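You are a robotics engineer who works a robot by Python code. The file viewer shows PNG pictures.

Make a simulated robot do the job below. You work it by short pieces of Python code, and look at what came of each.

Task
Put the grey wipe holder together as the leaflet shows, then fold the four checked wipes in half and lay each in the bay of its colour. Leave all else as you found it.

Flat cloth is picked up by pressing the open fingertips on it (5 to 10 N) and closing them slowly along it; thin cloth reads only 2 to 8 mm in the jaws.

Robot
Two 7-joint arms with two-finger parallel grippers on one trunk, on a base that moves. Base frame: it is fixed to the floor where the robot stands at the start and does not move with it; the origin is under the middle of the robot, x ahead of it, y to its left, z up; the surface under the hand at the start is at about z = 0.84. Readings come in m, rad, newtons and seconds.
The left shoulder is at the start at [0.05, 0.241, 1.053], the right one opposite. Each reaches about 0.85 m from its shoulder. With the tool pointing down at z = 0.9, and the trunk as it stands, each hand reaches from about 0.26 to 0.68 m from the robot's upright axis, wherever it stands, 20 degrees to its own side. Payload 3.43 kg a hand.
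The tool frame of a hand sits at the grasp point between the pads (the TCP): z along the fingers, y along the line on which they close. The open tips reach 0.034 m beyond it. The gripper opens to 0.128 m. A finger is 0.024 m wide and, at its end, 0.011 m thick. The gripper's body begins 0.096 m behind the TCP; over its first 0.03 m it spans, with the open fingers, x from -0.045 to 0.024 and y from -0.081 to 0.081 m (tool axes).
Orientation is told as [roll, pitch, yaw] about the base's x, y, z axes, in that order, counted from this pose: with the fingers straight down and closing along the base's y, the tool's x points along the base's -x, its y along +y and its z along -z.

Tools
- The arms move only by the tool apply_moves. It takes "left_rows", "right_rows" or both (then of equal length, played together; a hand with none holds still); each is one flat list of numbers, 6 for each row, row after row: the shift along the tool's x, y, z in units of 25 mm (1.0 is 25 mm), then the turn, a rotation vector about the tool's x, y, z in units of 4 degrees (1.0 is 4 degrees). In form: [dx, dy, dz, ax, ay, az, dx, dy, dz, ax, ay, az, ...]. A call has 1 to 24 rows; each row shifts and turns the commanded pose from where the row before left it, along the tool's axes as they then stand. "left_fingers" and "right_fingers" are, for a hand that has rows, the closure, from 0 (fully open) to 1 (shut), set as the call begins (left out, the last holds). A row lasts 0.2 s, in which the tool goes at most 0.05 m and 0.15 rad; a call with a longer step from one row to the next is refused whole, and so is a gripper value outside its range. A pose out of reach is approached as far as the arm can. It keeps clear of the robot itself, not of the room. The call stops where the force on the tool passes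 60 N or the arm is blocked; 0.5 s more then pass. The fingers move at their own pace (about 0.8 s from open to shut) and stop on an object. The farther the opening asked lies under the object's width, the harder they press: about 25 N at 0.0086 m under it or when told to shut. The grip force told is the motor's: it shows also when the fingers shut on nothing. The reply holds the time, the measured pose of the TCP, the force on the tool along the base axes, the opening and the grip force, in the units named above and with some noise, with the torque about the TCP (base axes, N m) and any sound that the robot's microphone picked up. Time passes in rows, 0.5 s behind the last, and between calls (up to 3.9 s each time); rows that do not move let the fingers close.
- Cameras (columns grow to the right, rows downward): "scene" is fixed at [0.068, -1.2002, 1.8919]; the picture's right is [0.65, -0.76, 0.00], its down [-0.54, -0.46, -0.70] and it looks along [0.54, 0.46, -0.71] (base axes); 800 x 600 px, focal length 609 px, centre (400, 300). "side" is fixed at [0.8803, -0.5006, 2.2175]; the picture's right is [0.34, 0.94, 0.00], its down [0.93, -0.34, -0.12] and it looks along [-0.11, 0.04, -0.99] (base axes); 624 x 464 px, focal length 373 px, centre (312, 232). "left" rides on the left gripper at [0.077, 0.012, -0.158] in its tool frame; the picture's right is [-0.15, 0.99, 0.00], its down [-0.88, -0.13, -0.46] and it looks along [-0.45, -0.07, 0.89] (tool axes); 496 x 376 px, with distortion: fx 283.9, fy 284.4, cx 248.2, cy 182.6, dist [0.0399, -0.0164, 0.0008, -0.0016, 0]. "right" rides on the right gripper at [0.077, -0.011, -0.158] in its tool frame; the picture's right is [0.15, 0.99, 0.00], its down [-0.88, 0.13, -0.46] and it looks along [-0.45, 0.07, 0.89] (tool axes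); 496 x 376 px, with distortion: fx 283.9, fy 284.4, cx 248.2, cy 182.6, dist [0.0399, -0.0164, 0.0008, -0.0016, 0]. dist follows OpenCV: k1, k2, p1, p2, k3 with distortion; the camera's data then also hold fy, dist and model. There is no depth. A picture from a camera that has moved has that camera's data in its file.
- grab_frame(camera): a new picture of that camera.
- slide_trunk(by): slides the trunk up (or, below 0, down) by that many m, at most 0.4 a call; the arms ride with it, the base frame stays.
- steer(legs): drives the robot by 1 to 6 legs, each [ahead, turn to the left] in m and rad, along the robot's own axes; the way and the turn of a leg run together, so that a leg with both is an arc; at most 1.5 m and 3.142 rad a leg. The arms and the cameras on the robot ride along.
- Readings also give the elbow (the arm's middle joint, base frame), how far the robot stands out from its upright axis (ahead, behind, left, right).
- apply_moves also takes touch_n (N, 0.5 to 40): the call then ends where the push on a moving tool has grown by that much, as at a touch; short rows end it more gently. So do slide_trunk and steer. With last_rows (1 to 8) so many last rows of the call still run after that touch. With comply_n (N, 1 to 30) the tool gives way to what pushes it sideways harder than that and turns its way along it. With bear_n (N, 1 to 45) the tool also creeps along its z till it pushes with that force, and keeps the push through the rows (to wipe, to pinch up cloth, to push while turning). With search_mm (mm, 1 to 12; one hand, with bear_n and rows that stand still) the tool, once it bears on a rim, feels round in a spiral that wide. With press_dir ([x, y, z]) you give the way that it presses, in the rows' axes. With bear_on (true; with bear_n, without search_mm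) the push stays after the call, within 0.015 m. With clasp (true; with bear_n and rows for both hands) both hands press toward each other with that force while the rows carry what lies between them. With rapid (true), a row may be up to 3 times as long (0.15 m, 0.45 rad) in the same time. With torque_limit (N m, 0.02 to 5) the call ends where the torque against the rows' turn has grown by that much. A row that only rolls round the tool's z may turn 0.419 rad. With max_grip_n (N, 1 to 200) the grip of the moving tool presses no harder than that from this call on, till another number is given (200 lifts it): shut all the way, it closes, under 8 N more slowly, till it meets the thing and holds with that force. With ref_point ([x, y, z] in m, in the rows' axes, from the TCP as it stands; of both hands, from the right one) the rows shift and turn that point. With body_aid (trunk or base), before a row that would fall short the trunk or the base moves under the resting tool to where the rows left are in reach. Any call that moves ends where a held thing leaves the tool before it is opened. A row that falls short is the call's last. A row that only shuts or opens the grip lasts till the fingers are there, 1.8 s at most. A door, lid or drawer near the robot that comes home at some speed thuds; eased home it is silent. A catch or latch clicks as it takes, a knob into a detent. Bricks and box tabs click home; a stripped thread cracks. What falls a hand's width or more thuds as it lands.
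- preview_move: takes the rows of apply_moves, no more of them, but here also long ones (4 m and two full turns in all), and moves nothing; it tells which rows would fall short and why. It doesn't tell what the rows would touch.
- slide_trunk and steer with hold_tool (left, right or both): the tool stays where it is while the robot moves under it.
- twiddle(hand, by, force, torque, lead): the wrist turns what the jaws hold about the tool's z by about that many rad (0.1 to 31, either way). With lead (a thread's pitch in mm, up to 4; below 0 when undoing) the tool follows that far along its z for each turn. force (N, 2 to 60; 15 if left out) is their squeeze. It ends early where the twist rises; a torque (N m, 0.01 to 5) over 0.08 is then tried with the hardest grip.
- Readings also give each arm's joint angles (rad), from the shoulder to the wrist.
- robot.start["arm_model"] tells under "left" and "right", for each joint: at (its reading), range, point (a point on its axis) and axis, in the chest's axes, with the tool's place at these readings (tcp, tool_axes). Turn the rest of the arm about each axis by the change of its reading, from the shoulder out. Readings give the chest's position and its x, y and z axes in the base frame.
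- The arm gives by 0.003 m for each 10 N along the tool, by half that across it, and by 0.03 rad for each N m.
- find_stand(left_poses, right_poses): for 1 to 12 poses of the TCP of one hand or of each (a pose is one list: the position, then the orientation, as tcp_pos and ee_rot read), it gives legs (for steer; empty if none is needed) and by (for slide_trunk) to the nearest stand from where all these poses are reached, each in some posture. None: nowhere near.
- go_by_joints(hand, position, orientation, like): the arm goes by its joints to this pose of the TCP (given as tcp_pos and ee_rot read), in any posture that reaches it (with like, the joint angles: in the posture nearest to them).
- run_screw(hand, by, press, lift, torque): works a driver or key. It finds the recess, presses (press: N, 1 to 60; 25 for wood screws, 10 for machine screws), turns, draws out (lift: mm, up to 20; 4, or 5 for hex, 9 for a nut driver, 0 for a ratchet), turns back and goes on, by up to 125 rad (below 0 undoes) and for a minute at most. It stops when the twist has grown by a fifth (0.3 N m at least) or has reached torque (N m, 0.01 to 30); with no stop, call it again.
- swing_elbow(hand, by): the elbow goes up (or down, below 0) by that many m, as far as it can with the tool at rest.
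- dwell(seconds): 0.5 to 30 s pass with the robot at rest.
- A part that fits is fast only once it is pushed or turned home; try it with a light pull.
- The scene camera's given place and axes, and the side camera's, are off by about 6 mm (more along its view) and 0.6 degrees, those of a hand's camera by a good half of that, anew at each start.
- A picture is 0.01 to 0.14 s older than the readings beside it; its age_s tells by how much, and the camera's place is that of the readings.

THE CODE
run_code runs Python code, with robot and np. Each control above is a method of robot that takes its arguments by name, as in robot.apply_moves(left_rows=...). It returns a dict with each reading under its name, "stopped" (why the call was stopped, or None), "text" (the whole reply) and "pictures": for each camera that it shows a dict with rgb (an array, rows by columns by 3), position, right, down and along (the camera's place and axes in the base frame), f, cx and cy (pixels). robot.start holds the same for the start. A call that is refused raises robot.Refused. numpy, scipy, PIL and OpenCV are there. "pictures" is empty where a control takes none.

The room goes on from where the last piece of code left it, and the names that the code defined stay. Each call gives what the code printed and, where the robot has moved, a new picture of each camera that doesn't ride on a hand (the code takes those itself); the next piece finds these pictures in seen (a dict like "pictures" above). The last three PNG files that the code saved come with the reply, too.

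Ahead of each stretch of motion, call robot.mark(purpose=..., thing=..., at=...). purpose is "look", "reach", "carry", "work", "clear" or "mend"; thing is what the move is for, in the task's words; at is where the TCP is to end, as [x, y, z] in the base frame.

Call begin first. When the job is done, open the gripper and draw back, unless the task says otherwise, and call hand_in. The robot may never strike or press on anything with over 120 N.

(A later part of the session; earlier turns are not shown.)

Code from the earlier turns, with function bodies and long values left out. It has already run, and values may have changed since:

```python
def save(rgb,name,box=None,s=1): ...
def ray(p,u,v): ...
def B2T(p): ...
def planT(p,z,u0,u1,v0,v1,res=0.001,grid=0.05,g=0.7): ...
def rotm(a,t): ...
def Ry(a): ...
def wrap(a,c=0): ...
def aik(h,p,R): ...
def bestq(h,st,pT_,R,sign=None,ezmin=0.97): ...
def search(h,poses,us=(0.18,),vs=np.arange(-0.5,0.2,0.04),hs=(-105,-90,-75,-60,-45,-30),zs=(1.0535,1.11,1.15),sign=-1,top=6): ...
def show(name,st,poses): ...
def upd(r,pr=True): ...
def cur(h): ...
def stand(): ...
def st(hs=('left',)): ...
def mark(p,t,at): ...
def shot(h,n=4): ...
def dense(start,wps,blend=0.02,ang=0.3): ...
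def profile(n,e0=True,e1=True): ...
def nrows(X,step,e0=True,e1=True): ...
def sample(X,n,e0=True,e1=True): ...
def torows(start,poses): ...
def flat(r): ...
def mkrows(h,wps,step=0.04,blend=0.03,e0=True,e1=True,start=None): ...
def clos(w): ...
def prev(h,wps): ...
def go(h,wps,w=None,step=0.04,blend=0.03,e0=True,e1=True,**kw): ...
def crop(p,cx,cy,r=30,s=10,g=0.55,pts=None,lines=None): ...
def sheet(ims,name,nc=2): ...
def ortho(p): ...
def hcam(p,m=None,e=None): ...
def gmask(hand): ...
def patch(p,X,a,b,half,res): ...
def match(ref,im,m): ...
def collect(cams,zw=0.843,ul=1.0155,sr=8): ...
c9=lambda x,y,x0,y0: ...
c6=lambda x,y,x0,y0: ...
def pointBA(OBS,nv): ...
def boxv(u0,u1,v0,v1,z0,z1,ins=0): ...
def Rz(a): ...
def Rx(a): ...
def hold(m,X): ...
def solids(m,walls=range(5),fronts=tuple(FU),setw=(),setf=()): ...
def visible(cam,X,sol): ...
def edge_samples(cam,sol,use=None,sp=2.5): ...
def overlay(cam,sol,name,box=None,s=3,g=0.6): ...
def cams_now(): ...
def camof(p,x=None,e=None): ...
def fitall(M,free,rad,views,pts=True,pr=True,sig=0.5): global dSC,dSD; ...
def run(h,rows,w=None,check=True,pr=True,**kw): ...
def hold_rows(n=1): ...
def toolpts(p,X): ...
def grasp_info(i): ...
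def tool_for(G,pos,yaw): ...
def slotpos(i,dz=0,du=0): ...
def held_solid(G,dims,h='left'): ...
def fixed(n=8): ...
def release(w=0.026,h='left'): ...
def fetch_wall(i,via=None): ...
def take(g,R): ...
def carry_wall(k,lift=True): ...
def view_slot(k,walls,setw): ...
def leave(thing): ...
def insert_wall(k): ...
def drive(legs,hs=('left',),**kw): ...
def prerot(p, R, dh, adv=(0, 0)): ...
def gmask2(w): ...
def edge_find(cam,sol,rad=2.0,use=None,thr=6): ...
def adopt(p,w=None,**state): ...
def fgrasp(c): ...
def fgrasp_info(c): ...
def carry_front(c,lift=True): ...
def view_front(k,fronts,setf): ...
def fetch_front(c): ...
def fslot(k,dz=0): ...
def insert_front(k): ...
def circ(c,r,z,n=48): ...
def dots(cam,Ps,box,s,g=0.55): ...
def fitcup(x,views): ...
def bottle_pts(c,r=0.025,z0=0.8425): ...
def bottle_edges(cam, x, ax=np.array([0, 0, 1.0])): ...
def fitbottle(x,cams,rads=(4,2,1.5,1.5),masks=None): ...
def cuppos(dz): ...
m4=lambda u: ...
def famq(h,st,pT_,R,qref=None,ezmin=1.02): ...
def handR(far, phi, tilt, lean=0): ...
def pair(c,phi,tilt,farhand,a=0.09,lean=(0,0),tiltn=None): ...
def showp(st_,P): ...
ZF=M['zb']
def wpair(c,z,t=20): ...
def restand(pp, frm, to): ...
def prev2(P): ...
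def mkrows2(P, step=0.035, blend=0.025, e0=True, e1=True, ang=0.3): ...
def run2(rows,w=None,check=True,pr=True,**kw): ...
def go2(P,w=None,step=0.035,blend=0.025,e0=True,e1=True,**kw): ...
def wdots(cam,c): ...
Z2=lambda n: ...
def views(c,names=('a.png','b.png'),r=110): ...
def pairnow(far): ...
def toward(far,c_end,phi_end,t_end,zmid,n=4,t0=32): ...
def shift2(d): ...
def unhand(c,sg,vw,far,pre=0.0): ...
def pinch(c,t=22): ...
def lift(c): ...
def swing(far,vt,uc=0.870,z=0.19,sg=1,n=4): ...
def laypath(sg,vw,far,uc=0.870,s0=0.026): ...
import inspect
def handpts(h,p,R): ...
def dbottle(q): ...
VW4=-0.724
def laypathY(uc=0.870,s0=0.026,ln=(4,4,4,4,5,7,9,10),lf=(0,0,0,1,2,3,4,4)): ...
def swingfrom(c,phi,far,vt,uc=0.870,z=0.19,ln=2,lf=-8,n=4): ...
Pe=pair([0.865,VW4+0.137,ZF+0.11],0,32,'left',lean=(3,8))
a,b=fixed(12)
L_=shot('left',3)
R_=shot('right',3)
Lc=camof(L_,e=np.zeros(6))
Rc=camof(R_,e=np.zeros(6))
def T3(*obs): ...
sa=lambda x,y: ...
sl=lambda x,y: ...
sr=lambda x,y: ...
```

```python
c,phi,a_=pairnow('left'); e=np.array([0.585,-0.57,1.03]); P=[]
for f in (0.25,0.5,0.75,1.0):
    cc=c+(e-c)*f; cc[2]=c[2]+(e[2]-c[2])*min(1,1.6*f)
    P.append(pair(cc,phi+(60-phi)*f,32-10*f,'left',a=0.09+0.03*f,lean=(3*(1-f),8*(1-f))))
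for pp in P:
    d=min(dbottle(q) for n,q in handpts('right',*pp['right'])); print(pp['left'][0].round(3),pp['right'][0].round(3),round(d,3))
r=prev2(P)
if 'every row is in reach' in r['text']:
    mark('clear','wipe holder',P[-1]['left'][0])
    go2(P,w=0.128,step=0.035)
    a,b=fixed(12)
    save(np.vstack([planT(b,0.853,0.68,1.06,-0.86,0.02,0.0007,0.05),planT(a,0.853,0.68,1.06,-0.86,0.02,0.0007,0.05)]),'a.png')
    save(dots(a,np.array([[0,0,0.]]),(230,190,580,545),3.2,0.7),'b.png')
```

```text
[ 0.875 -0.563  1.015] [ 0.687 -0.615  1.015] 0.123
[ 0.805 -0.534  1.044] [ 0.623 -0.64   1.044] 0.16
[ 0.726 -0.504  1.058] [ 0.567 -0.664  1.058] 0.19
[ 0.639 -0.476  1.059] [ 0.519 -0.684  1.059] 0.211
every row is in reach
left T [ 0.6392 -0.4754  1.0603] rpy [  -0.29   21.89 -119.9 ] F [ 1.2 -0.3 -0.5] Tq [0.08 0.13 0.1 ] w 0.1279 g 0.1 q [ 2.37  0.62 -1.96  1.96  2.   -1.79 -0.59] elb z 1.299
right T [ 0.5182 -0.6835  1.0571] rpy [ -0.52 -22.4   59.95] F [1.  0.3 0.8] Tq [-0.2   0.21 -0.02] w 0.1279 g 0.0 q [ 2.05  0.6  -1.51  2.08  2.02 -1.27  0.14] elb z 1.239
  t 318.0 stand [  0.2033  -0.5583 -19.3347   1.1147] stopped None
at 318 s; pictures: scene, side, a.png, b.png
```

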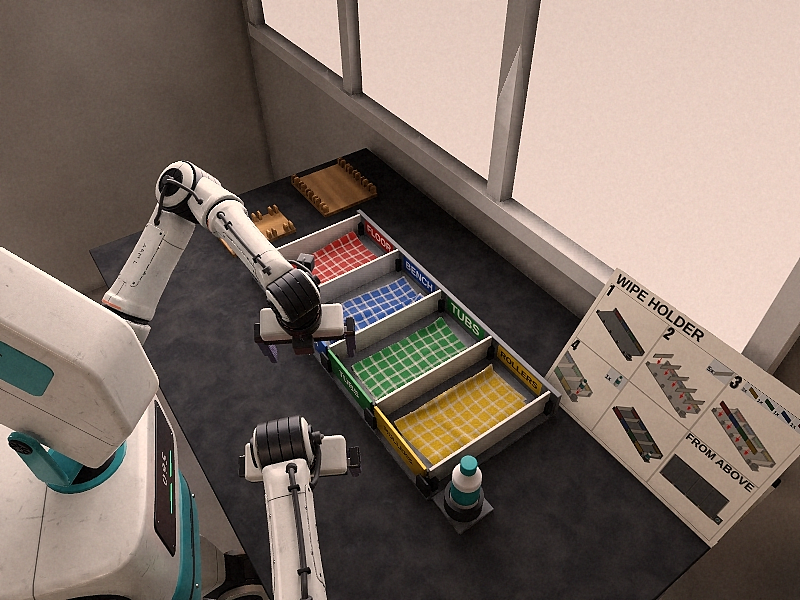

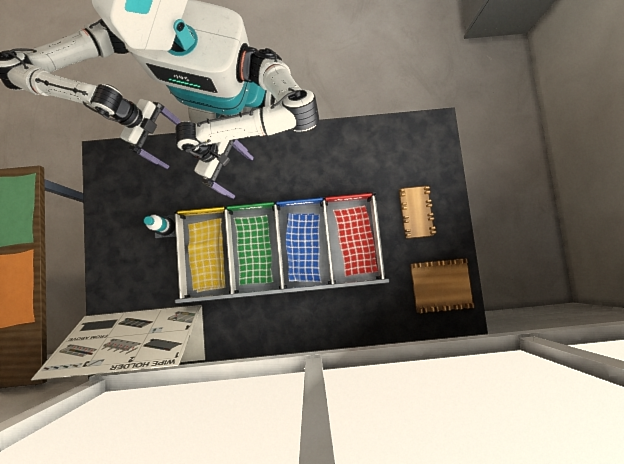

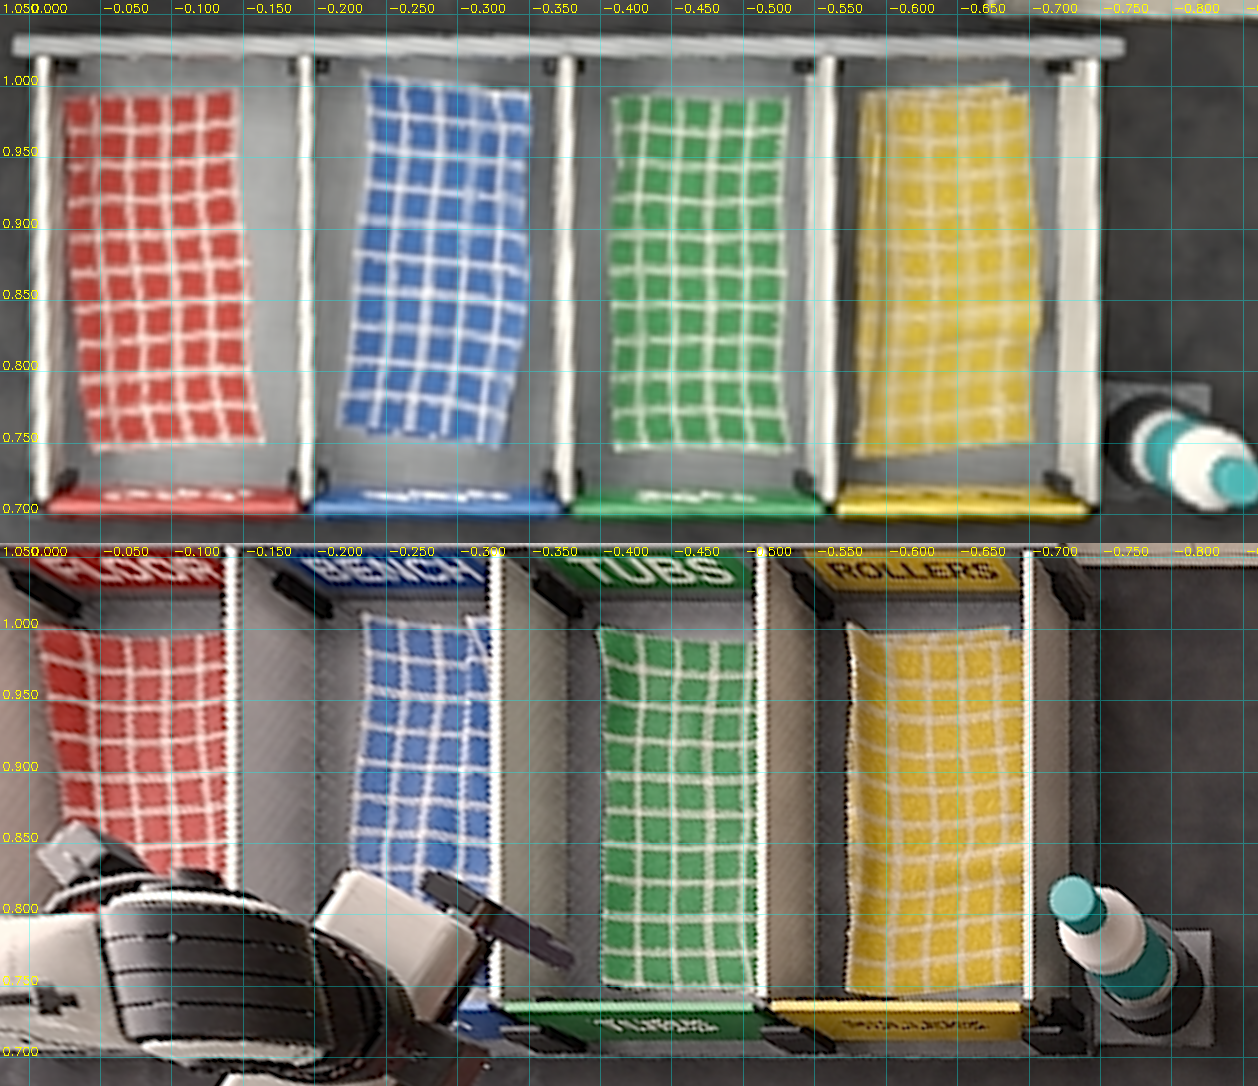

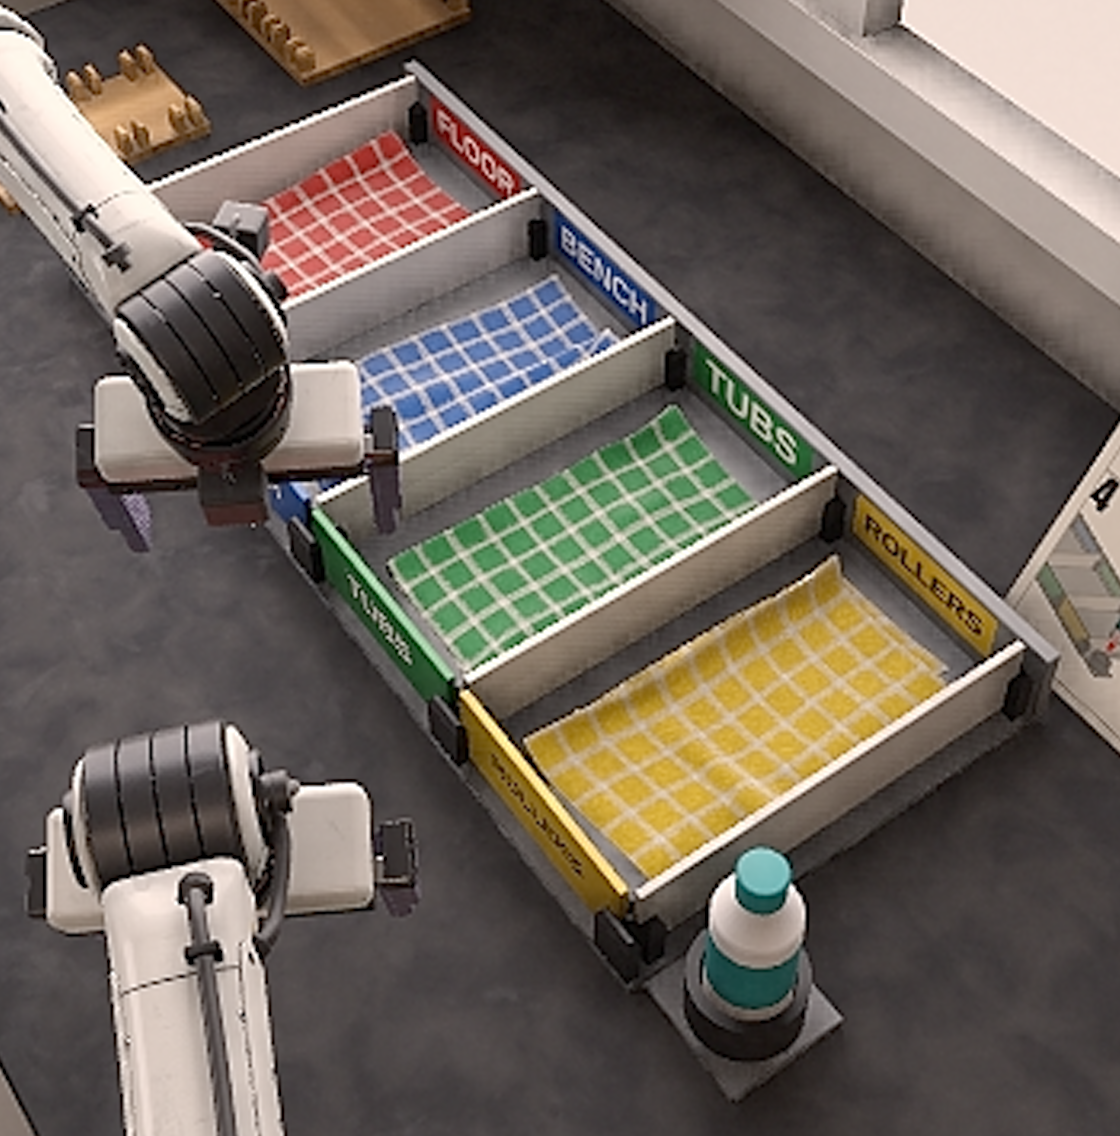

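```python
p0=robot.start['pictures']
save(np.vstack([np.hstack([p0['side']['rgb'],b['rgb'].astype(np.uint8)]),]),'a.png',s=1.3)
save(np.hstack([dots(a,np.array([[0,0,0.]]),(540,260,800,550),3.0,0.8)]),'b.png')
save(np.hstack([p0['scene']['rgb'],np.clip(a['rgb'],0,255).astype(np.uint8)]),'c.png')
```

```text
at 318 s; pictures: a.png, b.png, c.png
```

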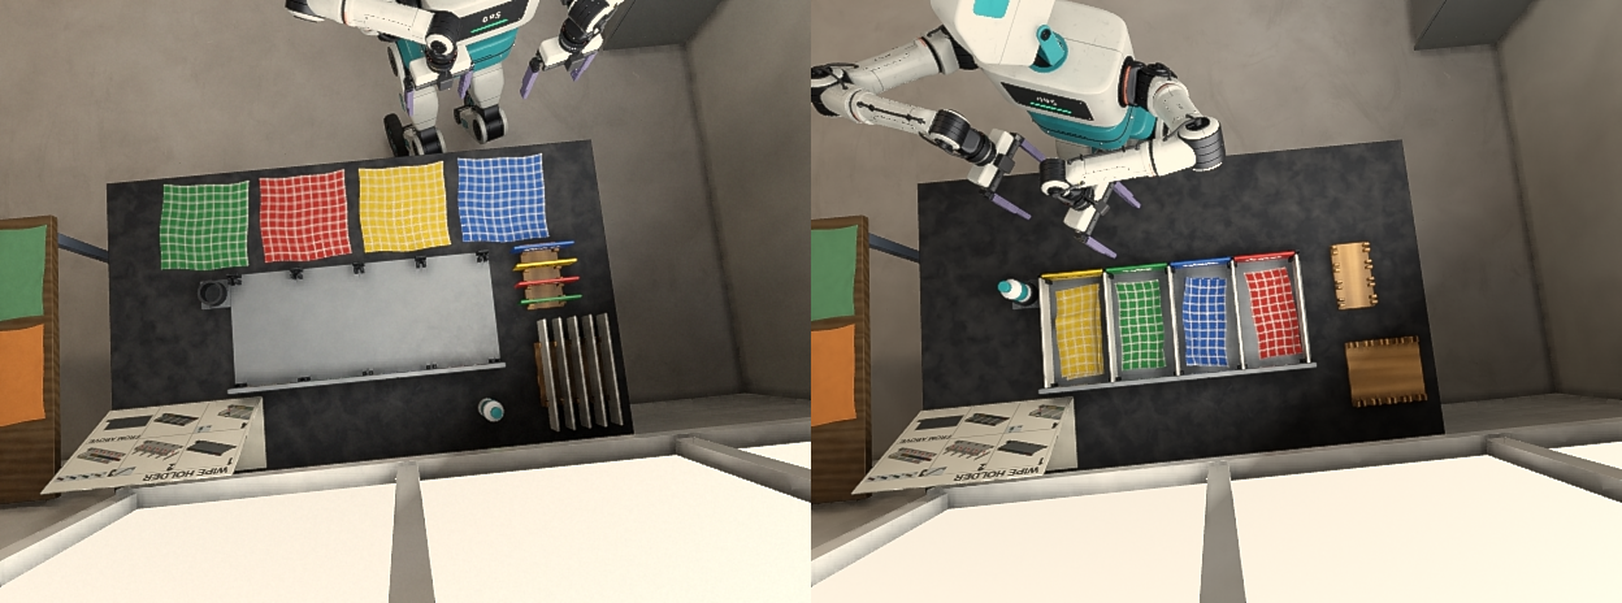

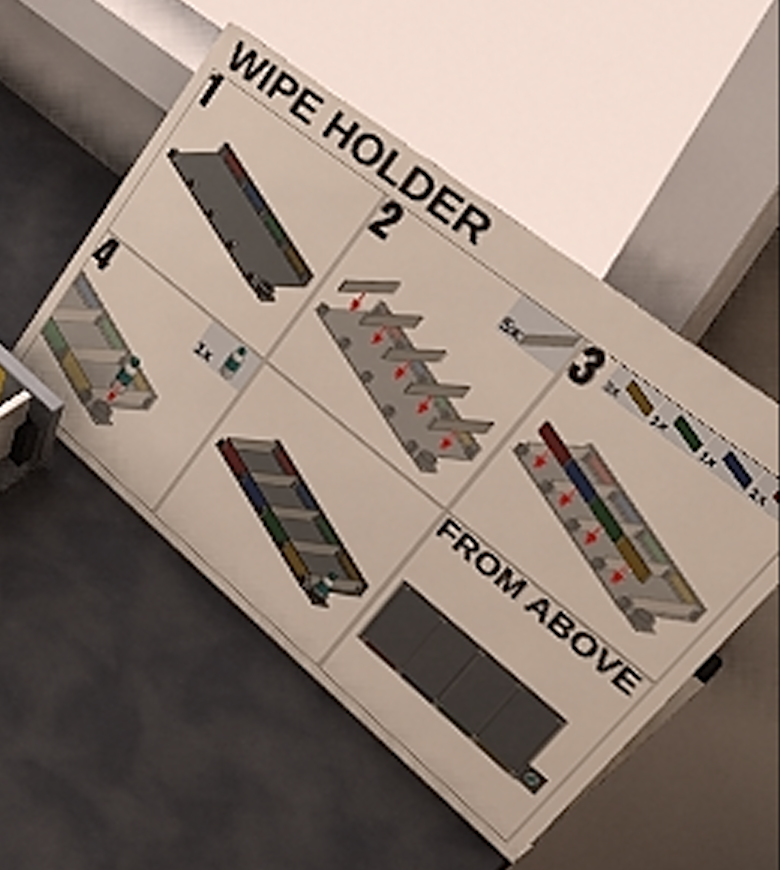

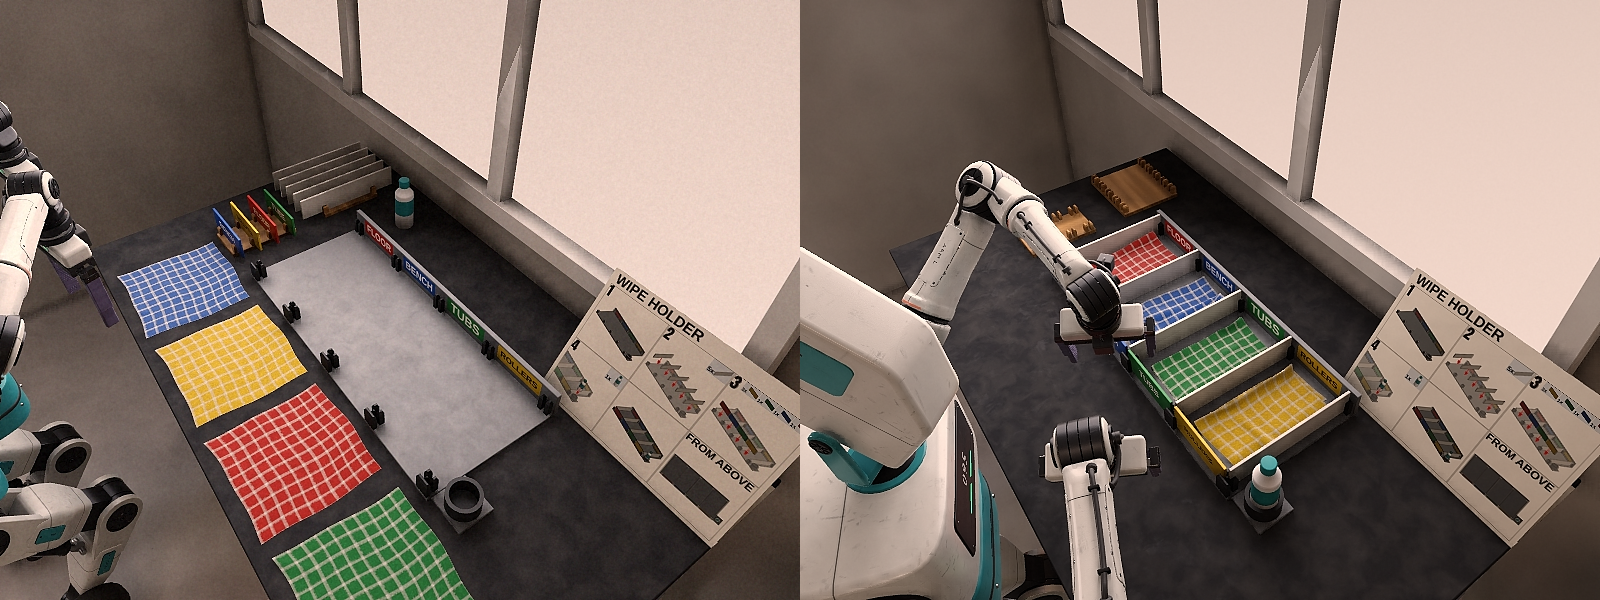

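Request:
hand_in()

```text
Handed in.
```

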